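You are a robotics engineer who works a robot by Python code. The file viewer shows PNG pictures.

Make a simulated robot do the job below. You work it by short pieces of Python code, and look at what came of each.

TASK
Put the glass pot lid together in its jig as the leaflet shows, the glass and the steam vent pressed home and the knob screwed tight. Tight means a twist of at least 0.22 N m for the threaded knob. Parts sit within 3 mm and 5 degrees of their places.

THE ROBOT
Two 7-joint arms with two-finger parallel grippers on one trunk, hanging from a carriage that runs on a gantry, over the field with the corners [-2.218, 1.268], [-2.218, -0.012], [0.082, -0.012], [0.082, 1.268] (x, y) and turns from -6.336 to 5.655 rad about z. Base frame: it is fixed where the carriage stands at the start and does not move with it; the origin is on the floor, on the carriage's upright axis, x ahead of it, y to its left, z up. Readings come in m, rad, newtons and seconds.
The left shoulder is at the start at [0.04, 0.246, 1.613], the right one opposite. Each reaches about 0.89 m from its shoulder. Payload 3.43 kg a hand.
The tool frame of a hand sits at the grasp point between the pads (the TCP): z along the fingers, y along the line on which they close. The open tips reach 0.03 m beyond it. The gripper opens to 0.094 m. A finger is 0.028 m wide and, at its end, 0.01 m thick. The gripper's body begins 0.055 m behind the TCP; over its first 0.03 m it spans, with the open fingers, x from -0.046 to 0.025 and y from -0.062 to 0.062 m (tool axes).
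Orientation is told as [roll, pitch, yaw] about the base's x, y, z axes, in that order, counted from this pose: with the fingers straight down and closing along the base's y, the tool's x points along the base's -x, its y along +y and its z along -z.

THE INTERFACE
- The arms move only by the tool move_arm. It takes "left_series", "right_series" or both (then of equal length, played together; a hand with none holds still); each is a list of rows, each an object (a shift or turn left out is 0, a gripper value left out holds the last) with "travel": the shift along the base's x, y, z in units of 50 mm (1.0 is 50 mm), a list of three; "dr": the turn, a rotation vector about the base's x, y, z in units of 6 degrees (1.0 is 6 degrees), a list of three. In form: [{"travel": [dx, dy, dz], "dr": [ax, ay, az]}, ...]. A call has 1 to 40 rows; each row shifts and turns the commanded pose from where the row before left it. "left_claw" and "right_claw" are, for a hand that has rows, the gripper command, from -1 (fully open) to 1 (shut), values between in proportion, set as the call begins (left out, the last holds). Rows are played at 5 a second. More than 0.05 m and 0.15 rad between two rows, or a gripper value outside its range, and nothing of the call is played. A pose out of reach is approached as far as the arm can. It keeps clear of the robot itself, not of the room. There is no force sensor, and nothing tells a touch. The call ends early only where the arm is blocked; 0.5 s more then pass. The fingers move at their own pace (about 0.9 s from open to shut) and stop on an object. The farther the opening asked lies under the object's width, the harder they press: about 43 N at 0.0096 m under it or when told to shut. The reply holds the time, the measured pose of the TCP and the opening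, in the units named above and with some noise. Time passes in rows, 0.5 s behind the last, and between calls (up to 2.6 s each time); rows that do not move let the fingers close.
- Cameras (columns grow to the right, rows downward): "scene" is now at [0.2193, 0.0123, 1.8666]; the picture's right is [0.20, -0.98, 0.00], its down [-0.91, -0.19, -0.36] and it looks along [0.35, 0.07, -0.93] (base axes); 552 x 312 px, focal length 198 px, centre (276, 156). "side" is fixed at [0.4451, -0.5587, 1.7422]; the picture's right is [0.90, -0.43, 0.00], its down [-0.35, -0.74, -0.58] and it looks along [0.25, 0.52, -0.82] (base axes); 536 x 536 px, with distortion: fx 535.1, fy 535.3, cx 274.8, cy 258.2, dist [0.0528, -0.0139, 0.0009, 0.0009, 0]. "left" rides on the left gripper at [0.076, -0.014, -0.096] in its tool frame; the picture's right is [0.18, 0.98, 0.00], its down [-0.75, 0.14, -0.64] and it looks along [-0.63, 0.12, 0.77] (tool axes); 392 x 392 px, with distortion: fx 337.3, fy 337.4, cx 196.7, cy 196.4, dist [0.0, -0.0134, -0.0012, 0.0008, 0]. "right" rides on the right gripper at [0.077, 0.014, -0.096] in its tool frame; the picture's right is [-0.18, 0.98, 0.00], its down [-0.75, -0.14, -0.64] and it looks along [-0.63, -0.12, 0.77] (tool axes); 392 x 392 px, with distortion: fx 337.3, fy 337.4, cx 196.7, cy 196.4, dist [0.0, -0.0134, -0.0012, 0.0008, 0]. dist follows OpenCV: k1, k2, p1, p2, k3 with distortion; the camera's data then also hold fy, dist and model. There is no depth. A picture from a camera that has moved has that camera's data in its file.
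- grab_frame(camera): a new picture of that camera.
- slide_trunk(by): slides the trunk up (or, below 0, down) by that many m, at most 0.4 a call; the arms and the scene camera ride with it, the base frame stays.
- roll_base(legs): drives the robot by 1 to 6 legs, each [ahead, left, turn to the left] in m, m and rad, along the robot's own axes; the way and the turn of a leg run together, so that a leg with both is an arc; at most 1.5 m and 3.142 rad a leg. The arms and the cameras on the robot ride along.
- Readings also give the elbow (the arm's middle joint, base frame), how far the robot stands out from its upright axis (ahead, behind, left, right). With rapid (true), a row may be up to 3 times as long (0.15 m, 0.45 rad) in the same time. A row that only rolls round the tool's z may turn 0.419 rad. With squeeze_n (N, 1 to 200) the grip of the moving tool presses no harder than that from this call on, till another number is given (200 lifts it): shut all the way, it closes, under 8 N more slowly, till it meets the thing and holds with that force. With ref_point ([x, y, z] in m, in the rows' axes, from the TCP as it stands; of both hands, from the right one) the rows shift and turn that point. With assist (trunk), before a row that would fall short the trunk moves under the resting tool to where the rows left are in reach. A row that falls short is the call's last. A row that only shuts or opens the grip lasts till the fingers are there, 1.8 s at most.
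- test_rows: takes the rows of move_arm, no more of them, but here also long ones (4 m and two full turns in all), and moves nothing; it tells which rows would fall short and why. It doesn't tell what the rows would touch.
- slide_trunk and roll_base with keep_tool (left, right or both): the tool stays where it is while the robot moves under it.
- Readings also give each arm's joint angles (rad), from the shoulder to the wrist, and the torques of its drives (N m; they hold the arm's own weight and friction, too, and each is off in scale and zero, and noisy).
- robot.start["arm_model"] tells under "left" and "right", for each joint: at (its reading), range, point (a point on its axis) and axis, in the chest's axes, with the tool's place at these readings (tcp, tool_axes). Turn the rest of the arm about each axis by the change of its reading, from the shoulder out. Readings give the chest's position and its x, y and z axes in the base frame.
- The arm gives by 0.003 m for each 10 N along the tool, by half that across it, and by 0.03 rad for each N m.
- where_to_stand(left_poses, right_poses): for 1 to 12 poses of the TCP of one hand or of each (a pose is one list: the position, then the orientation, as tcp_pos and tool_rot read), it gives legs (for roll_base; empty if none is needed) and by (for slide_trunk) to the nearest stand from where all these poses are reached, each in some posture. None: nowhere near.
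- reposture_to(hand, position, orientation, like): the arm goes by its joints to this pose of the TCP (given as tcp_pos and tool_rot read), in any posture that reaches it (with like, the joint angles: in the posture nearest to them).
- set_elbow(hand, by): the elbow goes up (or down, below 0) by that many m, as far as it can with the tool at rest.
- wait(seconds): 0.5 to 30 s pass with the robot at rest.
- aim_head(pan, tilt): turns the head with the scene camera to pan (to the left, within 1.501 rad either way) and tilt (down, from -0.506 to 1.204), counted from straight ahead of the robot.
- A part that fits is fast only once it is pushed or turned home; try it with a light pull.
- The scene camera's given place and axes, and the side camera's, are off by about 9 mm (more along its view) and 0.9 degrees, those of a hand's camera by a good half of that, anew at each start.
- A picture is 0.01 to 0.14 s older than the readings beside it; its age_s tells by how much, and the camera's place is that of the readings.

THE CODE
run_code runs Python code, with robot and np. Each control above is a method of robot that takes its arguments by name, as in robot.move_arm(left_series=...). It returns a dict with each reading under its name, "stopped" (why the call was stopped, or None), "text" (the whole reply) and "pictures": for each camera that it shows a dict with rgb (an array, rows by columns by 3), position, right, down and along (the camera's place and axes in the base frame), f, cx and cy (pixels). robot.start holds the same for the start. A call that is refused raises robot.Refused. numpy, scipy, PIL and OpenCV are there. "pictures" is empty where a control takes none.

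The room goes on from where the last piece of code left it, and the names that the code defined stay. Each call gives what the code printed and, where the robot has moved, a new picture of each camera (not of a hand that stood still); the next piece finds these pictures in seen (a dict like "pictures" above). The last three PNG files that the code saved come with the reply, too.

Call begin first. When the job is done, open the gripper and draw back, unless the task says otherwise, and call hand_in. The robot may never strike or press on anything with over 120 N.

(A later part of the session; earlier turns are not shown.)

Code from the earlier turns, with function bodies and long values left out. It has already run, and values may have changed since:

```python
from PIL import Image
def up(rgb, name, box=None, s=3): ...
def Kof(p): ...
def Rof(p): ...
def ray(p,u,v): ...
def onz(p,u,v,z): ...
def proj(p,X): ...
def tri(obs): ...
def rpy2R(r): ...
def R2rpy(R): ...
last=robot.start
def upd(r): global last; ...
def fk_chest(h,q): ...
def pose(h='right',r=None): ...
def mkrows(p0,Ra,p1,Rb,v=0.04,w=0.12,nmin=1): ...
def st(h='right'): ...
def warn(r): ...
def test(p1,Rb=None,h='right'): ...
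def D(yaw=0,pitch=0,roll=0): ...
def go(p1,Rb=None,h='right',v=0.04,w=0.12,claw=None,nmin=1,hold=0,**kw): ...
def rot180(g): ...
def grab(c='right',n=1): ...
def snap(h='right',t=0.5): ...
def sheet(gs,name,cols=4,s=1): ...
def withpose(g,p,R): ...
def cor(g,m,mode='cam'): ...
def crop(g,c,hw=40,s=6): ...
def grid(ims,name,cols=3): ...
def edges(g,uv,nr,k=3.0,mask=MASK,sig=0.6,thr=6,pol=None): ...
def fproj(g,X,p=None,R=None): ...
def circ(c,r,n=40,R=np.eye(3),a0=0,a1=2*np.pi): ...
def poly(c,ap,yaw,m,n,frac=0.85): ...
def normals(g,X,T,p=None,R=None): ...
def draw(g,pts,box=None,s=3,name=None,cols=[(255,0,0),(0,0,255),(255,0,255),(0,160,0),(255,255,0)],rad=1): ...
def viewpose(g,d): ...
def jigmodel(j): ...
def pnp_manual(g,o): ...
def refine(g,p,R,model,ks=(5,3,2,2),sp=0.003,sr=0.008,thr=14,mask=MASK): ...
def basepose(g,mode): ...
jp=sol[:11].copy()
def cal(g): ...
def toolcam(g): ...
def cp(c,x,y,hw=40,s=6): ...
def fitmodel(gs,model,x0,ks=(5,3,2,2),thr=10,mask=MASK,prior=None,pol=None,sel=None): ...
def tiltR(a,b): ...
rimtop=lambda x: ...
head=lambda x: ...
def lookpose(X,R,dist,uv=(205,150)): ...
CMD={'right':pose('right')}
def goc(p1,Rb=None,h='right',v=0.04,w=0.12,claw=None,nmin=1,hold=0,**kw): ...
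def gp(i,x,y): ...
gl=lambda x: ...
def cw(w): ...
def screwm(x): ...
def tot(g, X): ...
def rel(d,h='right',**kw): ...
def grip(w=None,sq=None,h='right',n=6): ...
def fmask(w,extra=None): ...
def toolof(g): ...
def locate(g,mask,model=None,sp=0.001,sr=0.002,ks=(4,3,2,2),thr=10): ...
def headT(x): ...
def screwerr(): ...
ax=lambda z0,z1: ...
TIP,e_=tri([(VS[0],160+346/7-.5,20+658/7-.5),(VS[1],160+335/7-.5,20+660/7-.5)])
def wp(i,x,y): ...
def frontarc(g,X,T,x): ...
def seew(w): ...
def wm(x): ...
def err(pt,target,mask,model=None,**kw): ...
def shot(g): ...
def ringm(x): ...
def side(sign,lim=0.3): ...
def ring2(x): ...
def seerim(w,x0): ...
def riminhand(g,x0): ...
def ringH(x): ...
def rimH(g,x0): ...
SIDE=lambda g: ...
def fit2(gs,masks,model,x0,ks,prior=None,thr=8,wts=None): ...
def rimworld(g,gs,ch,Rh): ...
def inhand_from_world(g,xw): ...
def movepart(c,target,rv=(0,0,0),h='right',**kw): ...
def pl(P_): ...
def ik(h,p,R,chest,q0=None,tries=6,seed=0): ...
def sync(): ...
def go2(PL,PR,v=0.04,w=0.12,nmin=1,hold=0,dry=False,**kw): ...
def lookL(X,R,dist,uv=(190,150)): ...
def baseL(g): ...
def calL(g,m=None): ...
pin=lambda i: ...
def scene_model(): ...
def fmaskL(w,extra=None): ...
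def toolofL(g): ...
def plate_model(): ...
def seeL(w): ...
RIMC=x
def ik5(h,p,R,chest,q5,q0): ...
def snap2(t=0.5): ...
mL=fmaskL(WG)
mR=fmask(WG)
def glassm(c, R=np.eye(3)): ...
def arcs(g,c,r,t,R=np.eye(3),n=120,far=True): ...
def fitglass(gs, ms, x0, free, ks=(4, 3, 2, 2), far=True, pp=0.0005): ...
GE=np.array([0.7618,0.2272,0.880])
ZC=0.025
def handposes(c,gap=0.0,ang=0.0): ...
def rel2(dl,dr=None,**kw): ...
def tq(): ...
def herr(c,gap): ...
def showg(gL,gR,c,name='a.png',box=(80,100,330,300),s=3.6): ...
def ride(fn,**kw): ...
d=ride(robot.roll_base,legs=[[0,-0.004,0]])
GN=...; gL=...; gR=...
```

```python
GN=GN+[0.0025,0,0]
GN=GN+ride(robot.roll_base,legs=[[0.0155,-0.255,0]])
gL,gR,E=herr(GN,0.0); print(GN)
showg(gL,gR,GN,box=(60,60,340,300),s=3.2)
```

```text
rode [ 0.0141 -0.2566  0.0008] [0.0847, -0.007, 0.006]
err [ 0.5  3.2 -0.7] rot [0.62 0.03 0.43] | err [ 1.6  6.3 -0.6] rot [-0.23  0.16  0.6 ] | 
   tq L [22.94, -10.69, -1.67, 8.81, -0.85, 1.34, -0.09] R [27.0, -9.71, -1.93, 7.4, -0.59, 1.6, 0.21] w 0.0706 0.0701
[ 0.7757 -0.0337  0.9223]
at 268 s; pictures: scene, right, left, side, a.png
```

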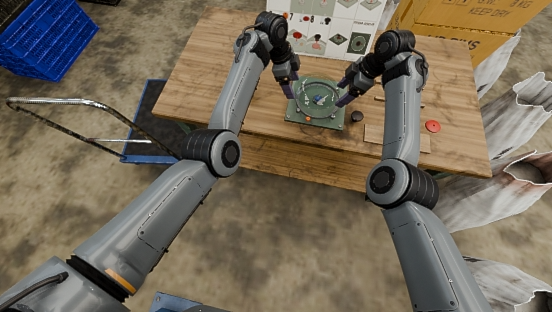

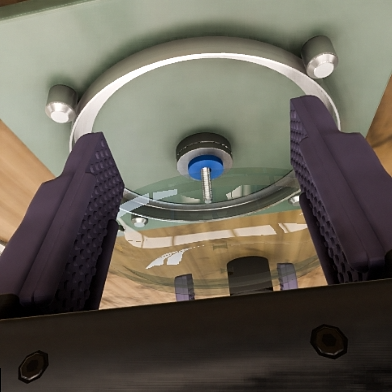

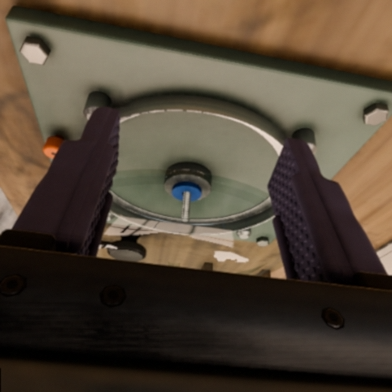

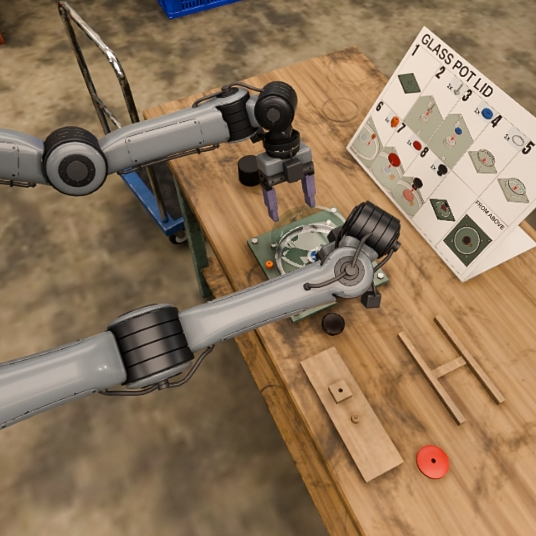

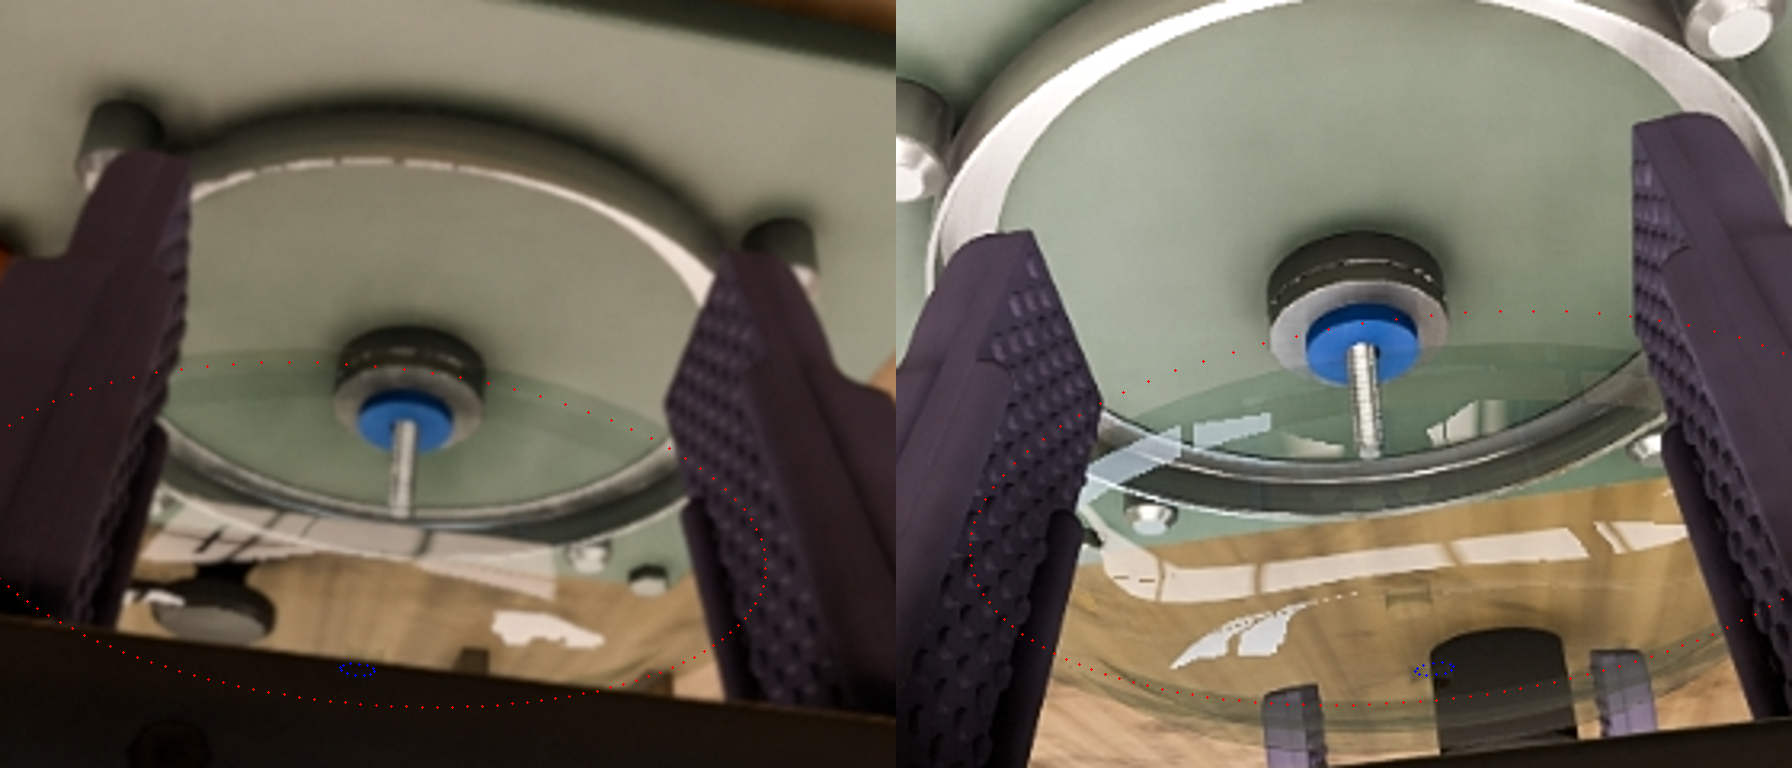

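```python
rel2([0.0047,-0.0135,0],v=0.002)
ride(robot.slide_trunk,by=-0.025)
def scene_model(far=None):
    X,T=jigmodel(jp); a=circ([*RIMC,0.8632],0.0699,96); b=circ([*RIMC,0.8732],0.0806,96)
    return np.vstack([X[:128],a[0]]),np.vstack([T[:128],a[1]])
def snap2n(n=3):
    gL,gR=snap2()
    for g,h in ((gL,'left'),(gR,'right')):
        g['rgb']=np.mean([np.asarray(g['rgb'],float)]+[np.asarray(grab(h)['rgb'],float) for i in range(n-1)],0)
        for k in [k for k in g if k.startswith('_f')]: del g[k]
    return gL,gR
def seeglass(n=3):
    gL,gR=snap2n(n)
    gL=locate(gL,mL,scene_model(),thr=8); gR=locate(gR,mR,scene_model(),thr=8)
    (pL,RL_),(pR,RR_)=toolofL(gL),toolof(gR); ct=np.array([-0.014,0,ZC])
    cL,cR=pL+RL_@ct,pR+RR_@ct; mid=(cL+cR)/2
    print('d',(gL['d']*1e3).round(1),(gR['d']*1e3).round(1),round(gL['md'],2),round(gR['md'],2)); print('contacts',cL,cR,'mid-TIP',((mid-TIP)*1e3).round(2)); tq()
    return gL,gR,mid
gL,gR,mid=seeglass()
xg,dv,PP=fitglass([gL,gR],[mL,mR],[*mid,0.0778,0.004,0,0],[.005,.005,.005,.0005,1e-6,.003,.003],far=False,pp=1e-5,ks=(4,3,2,2)); print(xg,(xg[:3]-mid)*1e3)
def enh(g,box,s=10,gain=4):
    a=np.asarray(g['rgb'],float)[box[1]:box[3],box[0]:box[2]]; m=np.median(a,(0,1)); a=np.clip((a-m)*gain+128,0,255)
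    return withrgb(g,a,box),s
def enhdraw(g,pts,box,s=10,gain=4):
    a=np.asarray(g['rgb'],float); m=np.median(a[box[1]:box[3],box[0]:box[2]],(0,1)); o=dict(g); o['rgb']=np.clip((a-m)*gain+128,0,255)
    return draw(o,pts,box,s)
grid([draw(g,[p_,fproj(g,scene_model()[0]),fproj(g,circ(TIP,0.0025,10)[0])],(60,60,340,300),3.2) for g,p_ in zip((gL,gR),PP)],'a.png',2)
c=xg[:3]
Image.fromarray(enhdraw(gR,[fproj(gR,circ(c+[0,0,0.0175],0.0034,16)[0]),fproj(gR,circ(c+[0,0,0.0137],0.0034,16)[0]),fproj(gR,circ(TIP,0.0025,10)[0])],(185,225,265,290),14,3)).save('b.png')
```

```text
rode [ 0.0016 -0.0003 -0.0257] [0.0847, -0.0066, 0.006]
d [-0.1  0.4  0.1  0.8  0.  -2.5] [-0.7 -0.2 -2.   6.2 -3.6 -3.9] 0.3 0.21
contacts [0.7815 0.0261 0.8966] [ 0.7817 -0.1104  0.8965] mid-TIP [ 0.26  0.33 -3.59]
   tq L [23.41, -11.53, -0.93, 9.25, -0.95, 1.47, -0.09] R [27.02, -10.21, -1.32, 7.02, -0.64, 1.67, 0.18] w 0.0706 0.0701
[ 0.7818 -0.042   0.898   0.0779  0.004  -0.     -0.    ] [0.1147 0.1706 1.4629]
at 271 s; pictures: scene, right, left, side, a.png, b.png
```

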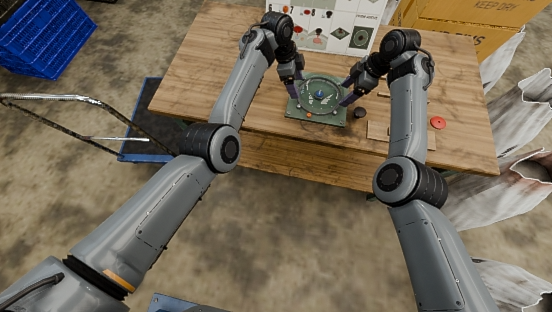

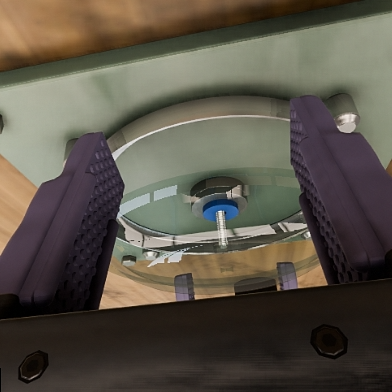

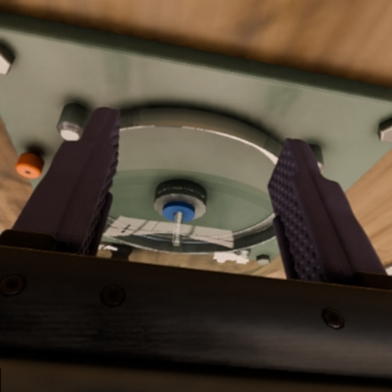

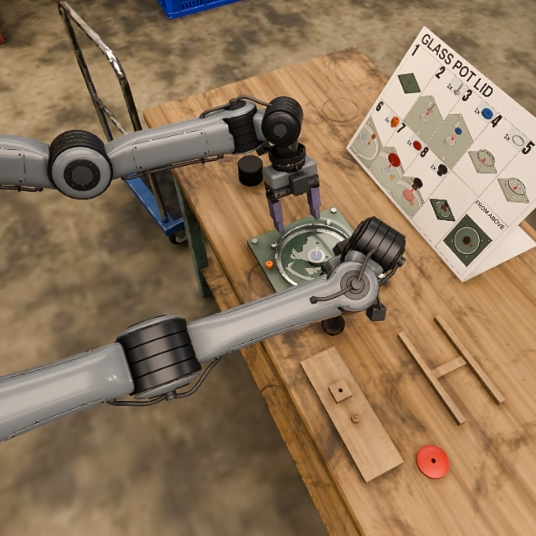

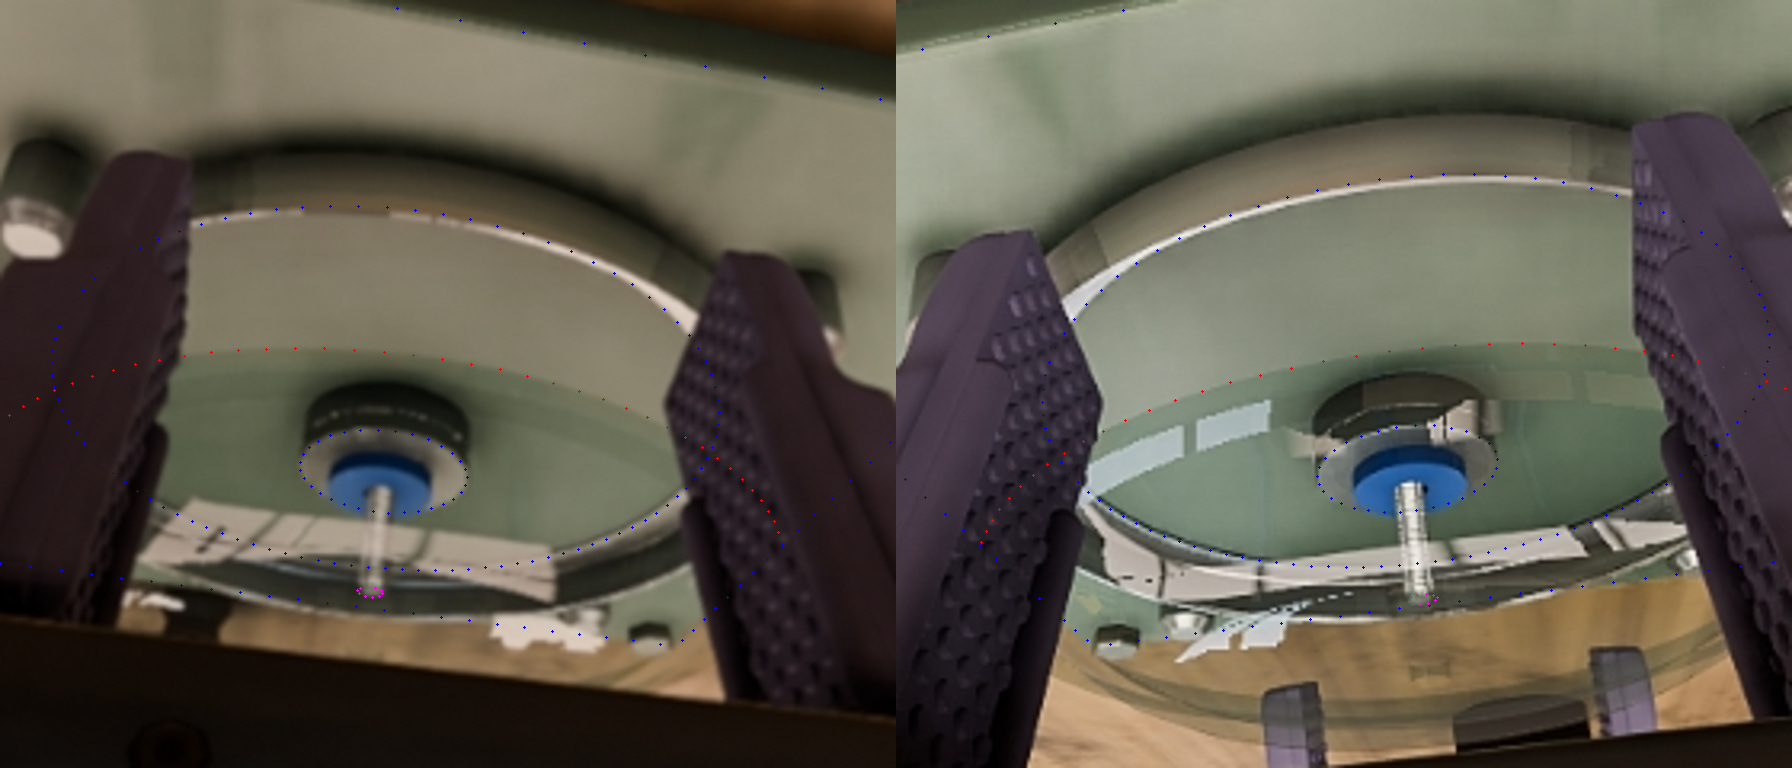

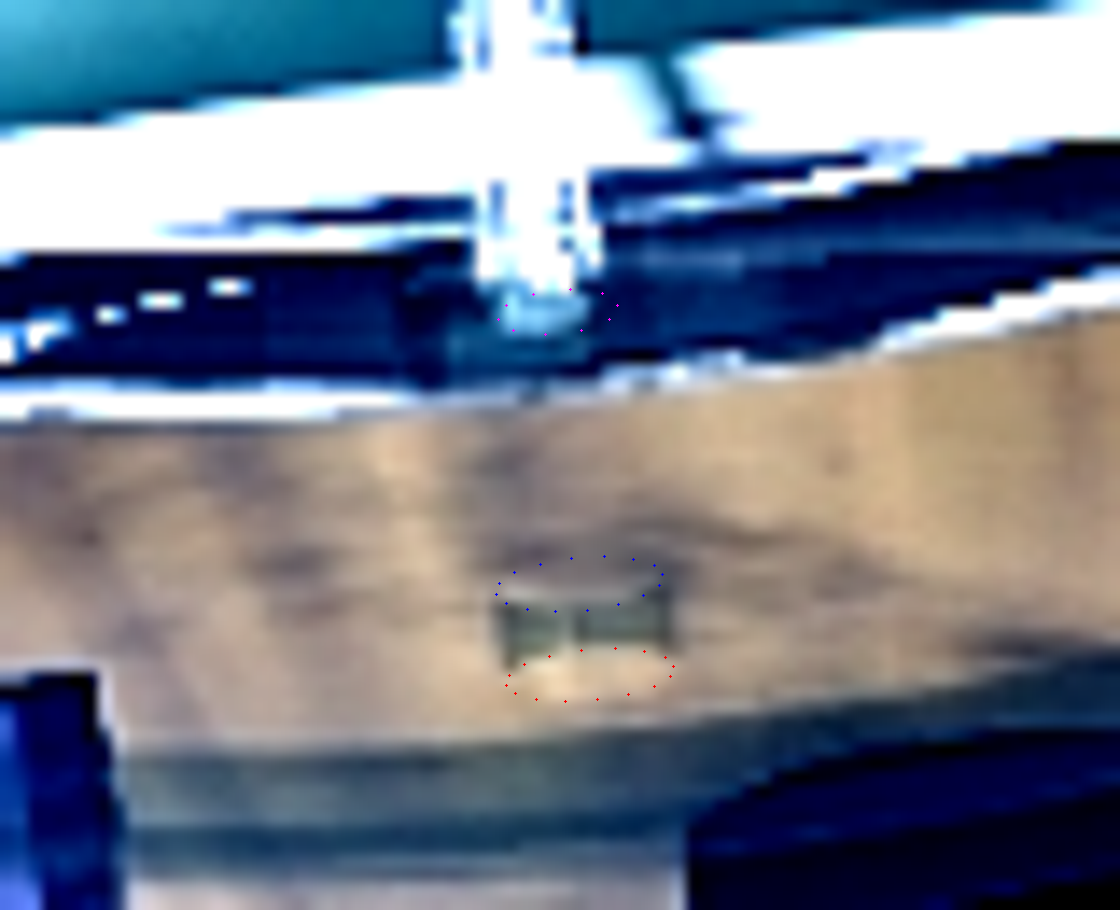

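```python
def sm(side):
    X,T=jigmodel(jp); b=circ([*RIMC,0.8732],0.0811,120); a=circ([*RIMC,0.8632],0.0699,96)
    kb=(b[0][:,1]-RIMC[1])*side>0.03; ka=(a[0][:,1]-RIMC[1])*side<-0.0
    return np.vstack([X[:128],b[0][kb],a[0][ka]]),np.vstack([T[:128],b[1][kb],a[1][ka]])
def seeglass(n=3):
    gL,gR=snap2n(n)
    gL=locate(gL,mL,sm(1),thr=8,sp=0.0007,sr=0.0015); gR=locate(gR,mR,sm(-1),thr=8,sp=0.0007,sr=0.0015)
    (pL,RL_),(pR,RR_)=toolofL(gL),toolof(gR); ct=np.array([-0.014,0,ZC])
    cL,cR=pL+RL_@ct,pR+RR_@ct; mid=(cL+cR)/2
    print('d',(gL['d']*1e3).round(1),(gR['d']*1e3).round(1),round(gL['md'],2),round(gR['md'],2)); print('contacts',cL,cR); tq()
    xg,dv,PP=fitglass([gL,gR],[mL,mR],[*(mid+[0,0,0.0014]),0.0778,0.004,0,0],[.005,.005,.005,.0005,1e-6,.003,.003],far=False,pp=1e-5,ks=(3,2,2))
    c=xg[:3]; print('glass',c,'off axis mm',((c-TIP)[:2]*1e3).round(2),'hole bottom over tip',round((c[2]+0.0137-TIP[2])*1e3,1))
    grid([draw(g,[p_,fproj(g,sm(s_)[0]),fproj(g,circ(TIP,0.0025,10)[0])],(60,60,340,300),3.2) for g,p_,s_ in zip((gL,gR),PP,(1,-1))],'a.png',2)
    grid([enhdraw(gR,pts,(195,235,255,290),14,2) for pts in ([fproj(gR,circ(c+[0,0,0.0175],0.0034,16)[0]),fproj(gR,circ(c+[0,0,0.0137],0.0034,16)[0]),fproj(gR,circ(TIP,0.0025,10)[0])],[])],'b.png',2)
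    return gL,gR,c
rel2([0,-0.0004,-0.0095],v=0.002)
gL,gR,c=seeglass()
```

```text
d [ 0.6  0.4 -0.6 -2.8 -0.7 -4.4] [-1.1 -0.7  0.9  0.5 -1.8 -3.2] 0.17 0.18
contacts [0.7818 0.0262 0.888 ] [ 0.7818 -0.1114  0.8882]
   tq L [23.41, -11.05, -0.75, 9.3, -1.02, 1.36, -0.07] R [26.89, -9.78, -1.05, 7.36, -0.74, 1.59, 0.17] w 0.0706 0.0704
glass [ 0.7819 -0.0422  0.8891] off axis mm [0.56 0.28] hole bottom over tip 2.6
at 273 s; pictures: scene, right, left, side, a.png, b.png
```

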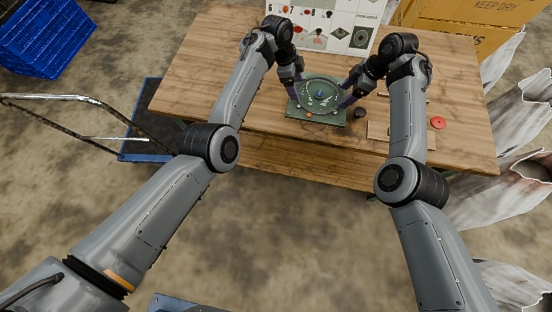

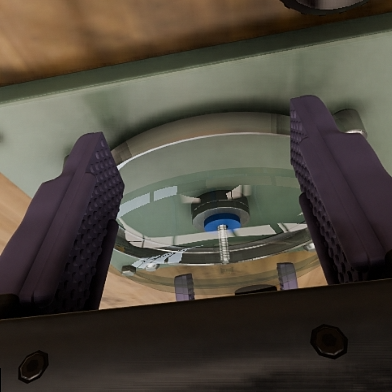

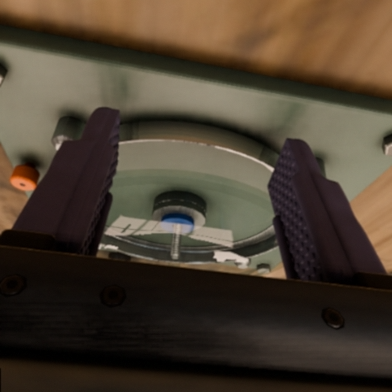

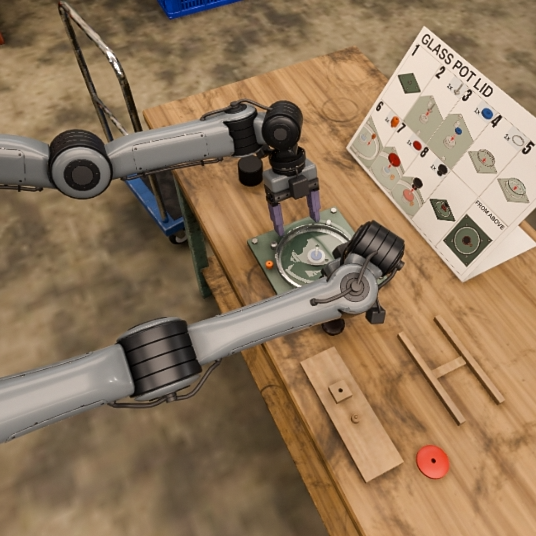

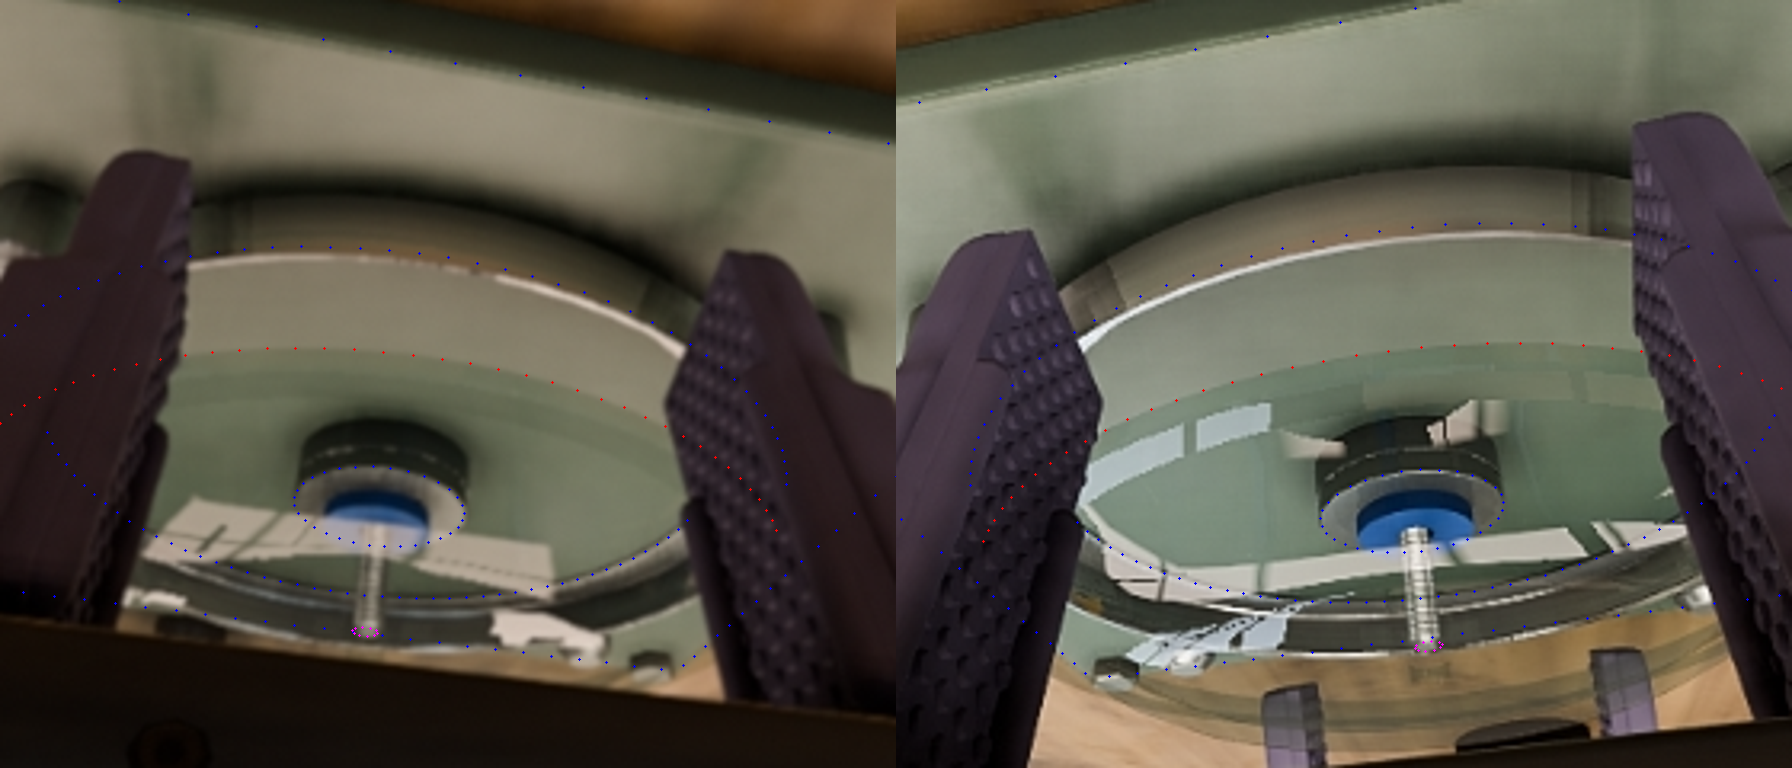

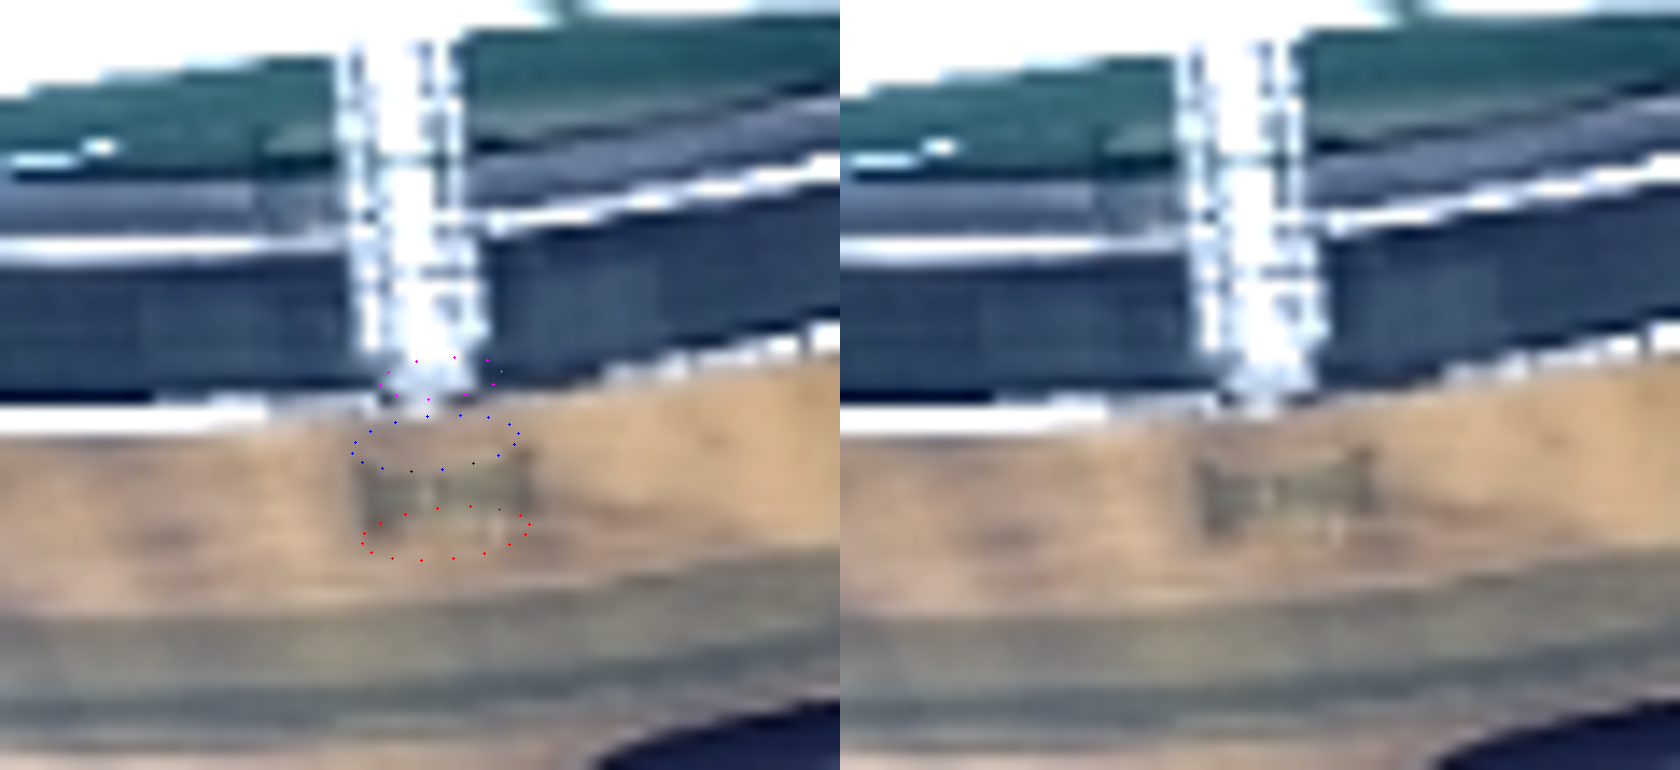

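```python
rel2([0.0002,-0.0002,-0.005],v=0.0008)
gL,gR,c=seeglass()
```

```text
d [-0.4 -2.1 -3.   0.  -5.   0.3] [-1.3 -0.3  0.3  0.4  0.5 -2. ] 0.18 0.16
contacts [0.7829 0.0224 0.8781] [ 0.7823 -0.112   0.8844]
   tq L [23.48, -10.63, -0.46, 9.46, -1.01, 1.41, -0.02] R [26.97, -9.46, -1.26, 7.51, -0.79, 1.38, 0.09] w 0.0706 0.0704
glass [ 0.7828 -0.047   0.8823] off axis mm [ 1.45 -4.54] hole bottom over tip -4.1
at 275 s; pictures: scene, right, left, side, a.png, b.png
```

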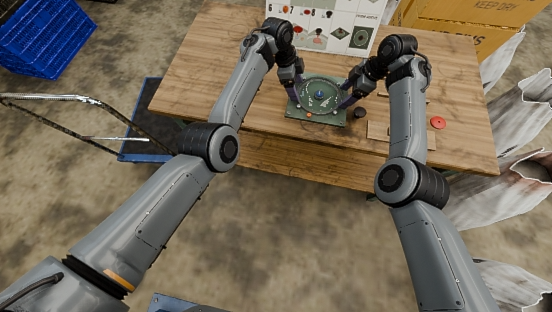

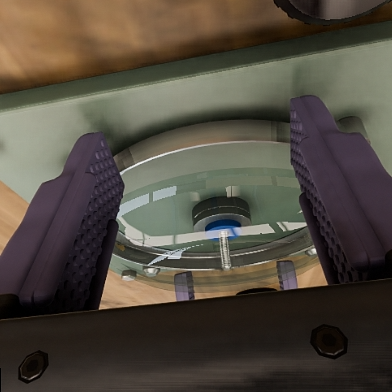

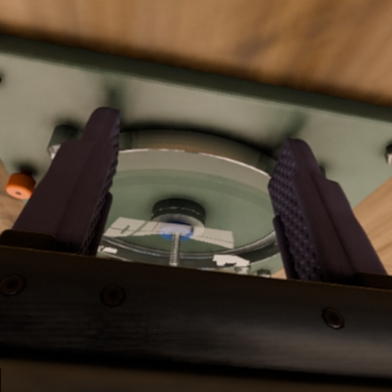

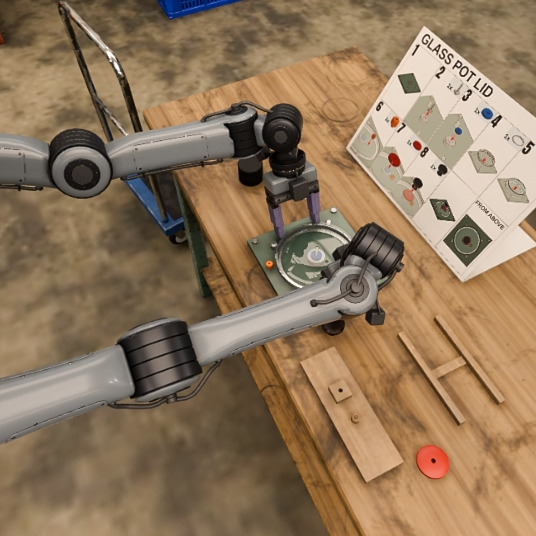

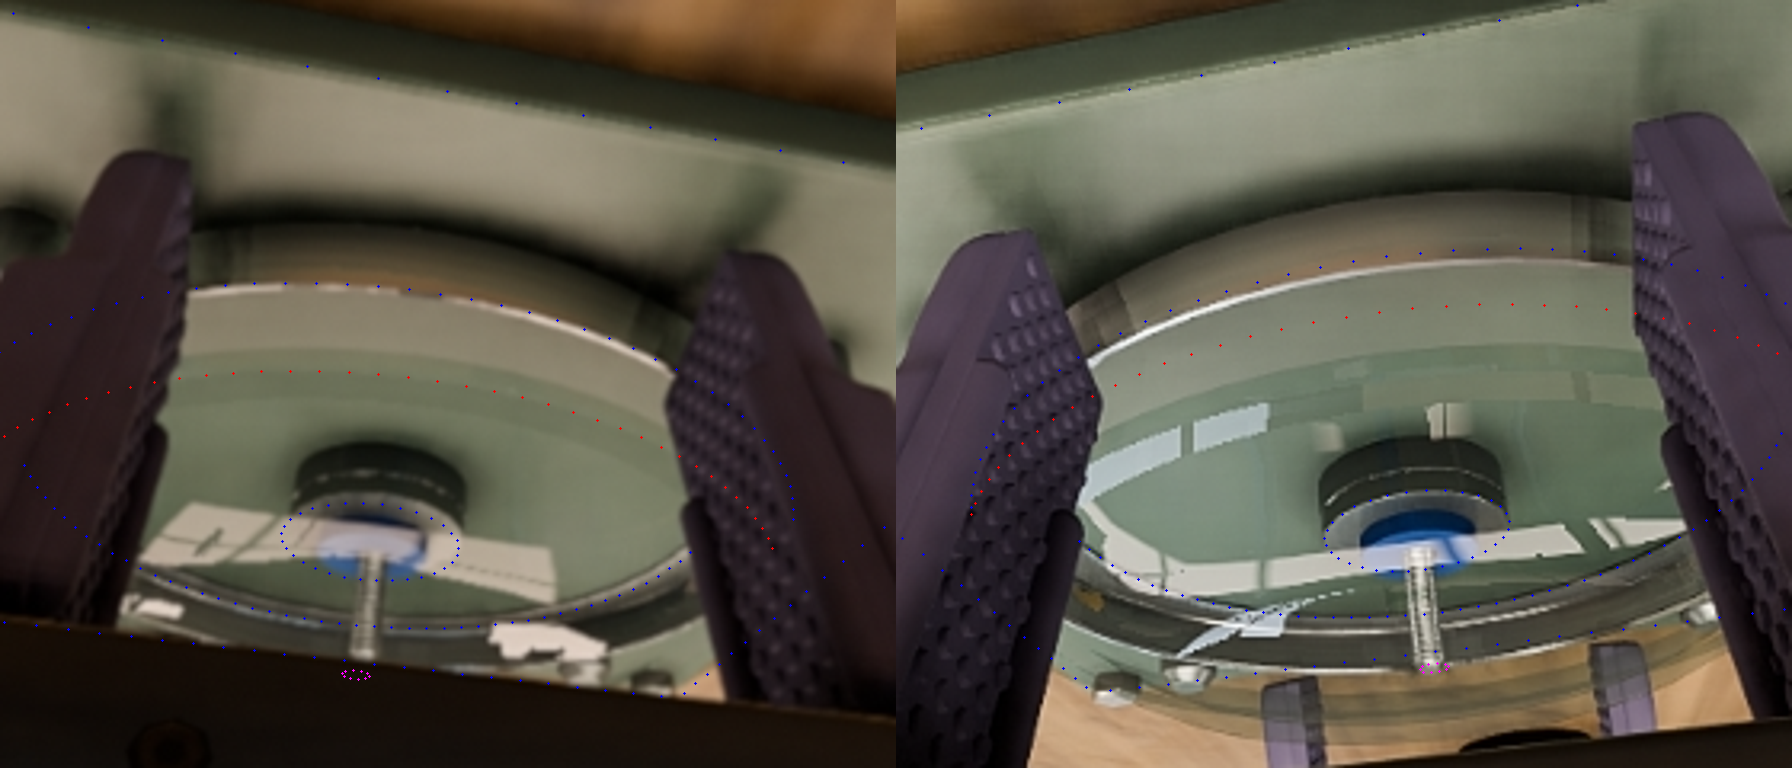

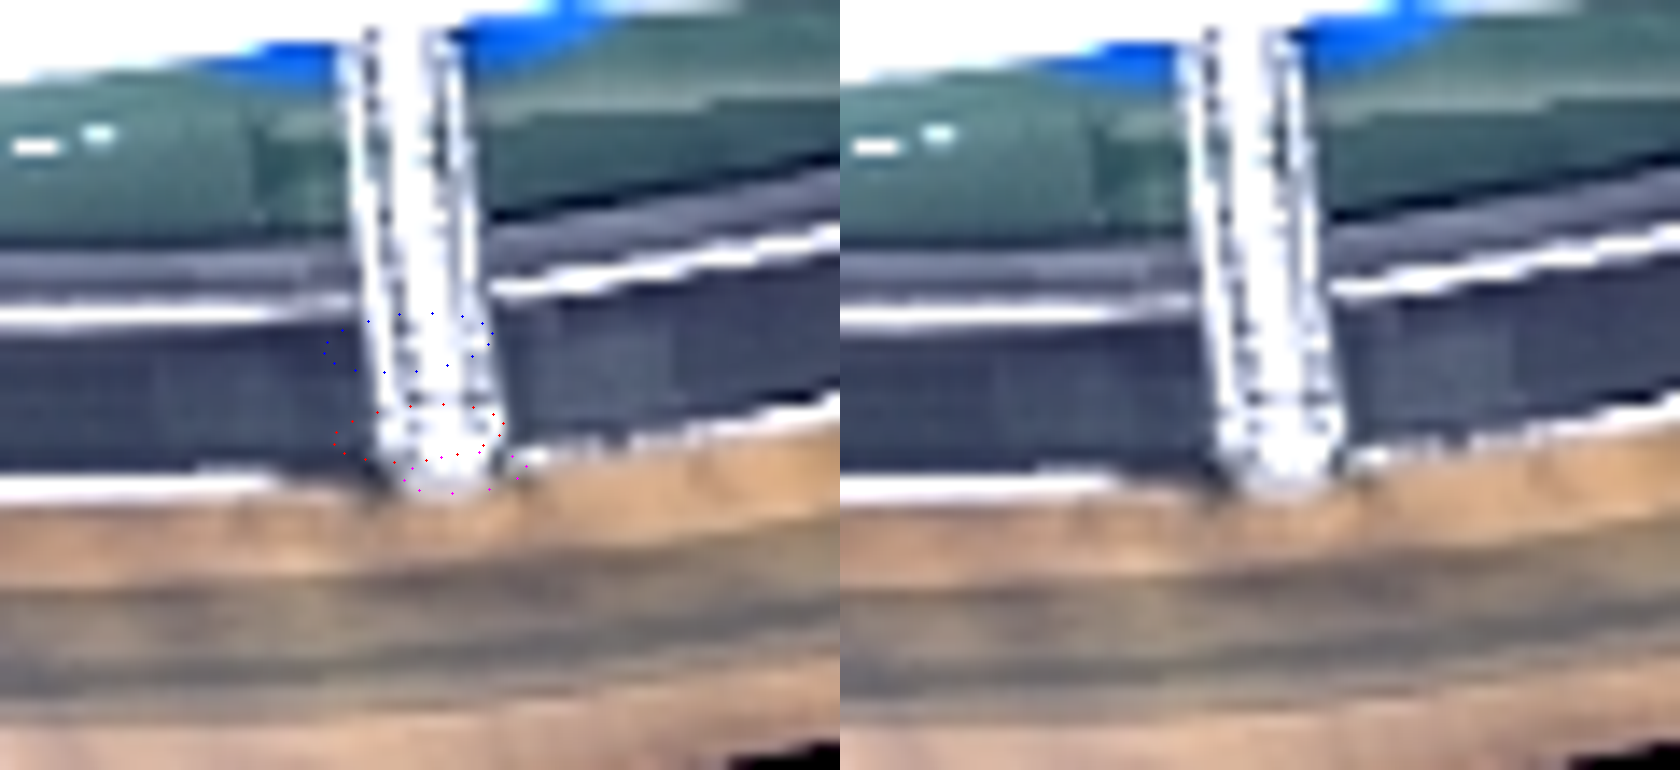

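```python
def look2(name='a.png'):
    gL,gR=snap2n(2); tq()
    ct=np.array([-0.014,0,ZC]); print('contacts',[(p+R@ct) for p,R in (toolofL(gL),toolof(gR))])
    grid([draw(g,[],(60,60,340,300),3.2) for g in (gL,gR)],name,2)
    Image.fromarray(enhdraw(gR,[],(195,235,255,290),14,1.6)).save('b.png')
    return gL,gR
rel2([0,0,-0.002],v=0.0007)
gL,gR=look2()
```

```text
tq L [22.24, -10.1, -0.45, 8.57, -0.92, 1.47, -0.04] R [26.73, -9.54, -1.28, 7.24, -0.76, 1.44, 0.1] w 0.0707 0.0704
contacts [array([0.7817, 0.025 , 0.8801]), array([ 0.7829, -0.1114,  0.8805])]
at 277 s; pictures: scene, side, a.png, b.png
```

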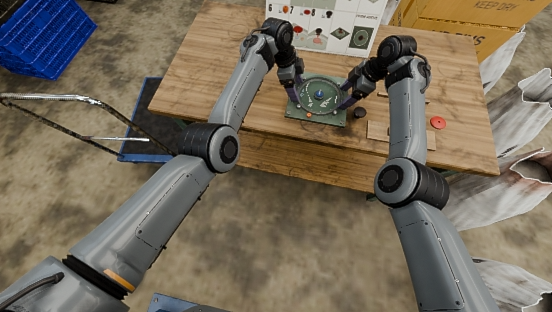

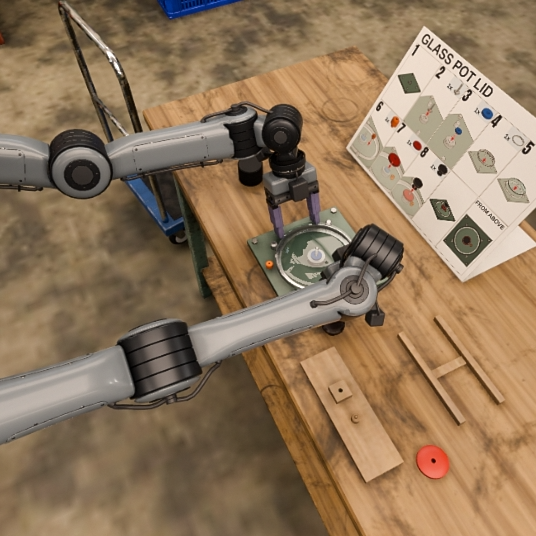

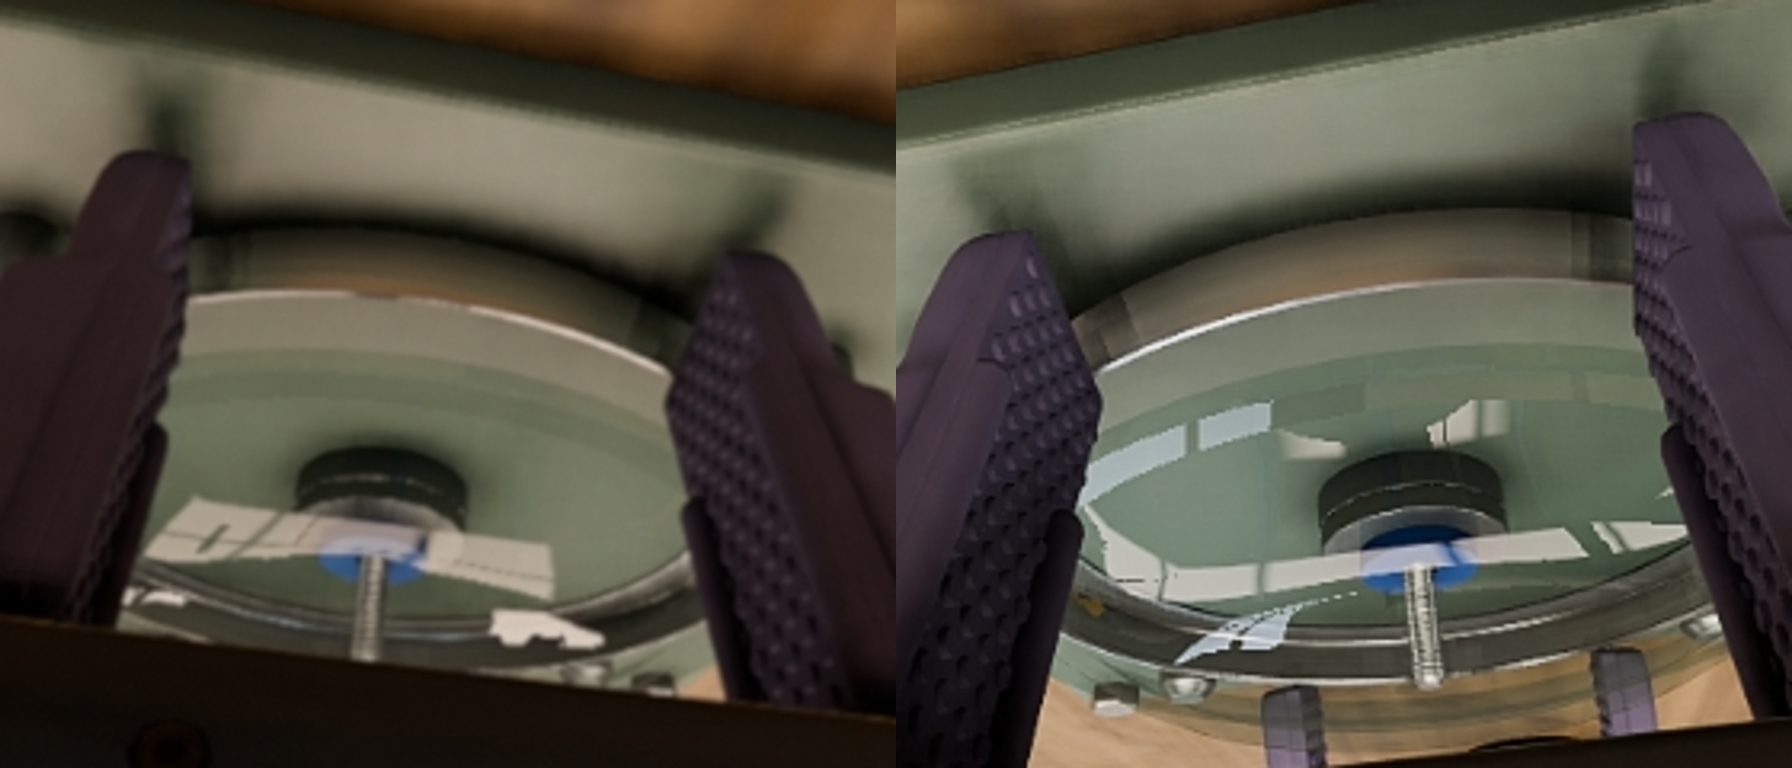

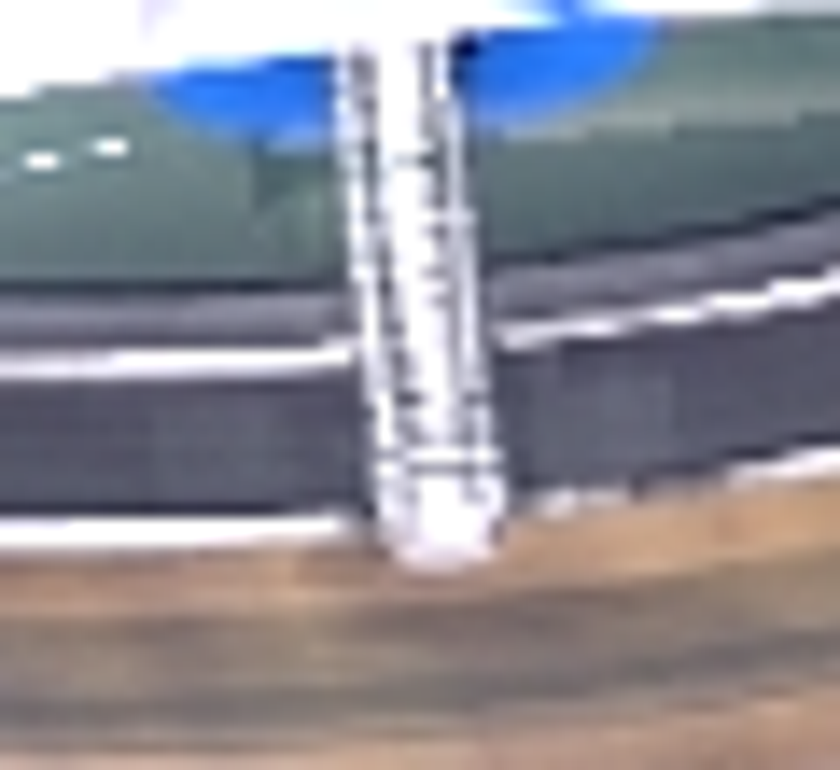

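```python
rel2([0,0.0035,0.0005],[0,-0.0035,0],v=0.0005)
gL,gR=look2('c.png')
rel2([0,0.0025,0],[0,-0.0025,0],v=0.00025)
gL,gR=look2('a.png')
```

```text
tq L [22.03, -6.59, -0.83, 9.53, -0.86, 0.33, -0.24] R [26.87, -4.16, -0.68, 8.21, -0.29, 1.12, 0.14] w 0.0713 0.0703
contacts [array([0.7817, 0.0249, 0.8804]), array([ 0.7835, -0.1119,  0.8811])]
   tq L [22.93, -2.75, -0.84, 9.83, -0.51, 0.06, -0.17] R [26.82, -1.67, -0.69, 8.82, -0.36, 0.42, 0.04] w 0.0705 0.07
contacts [array([0.7813, 0.026 , 0.8809]), array([ 0.7827, -0.1123,  0.8803])]
at 282 s; pictures: scene, side, c.png, a.png, b.png
```

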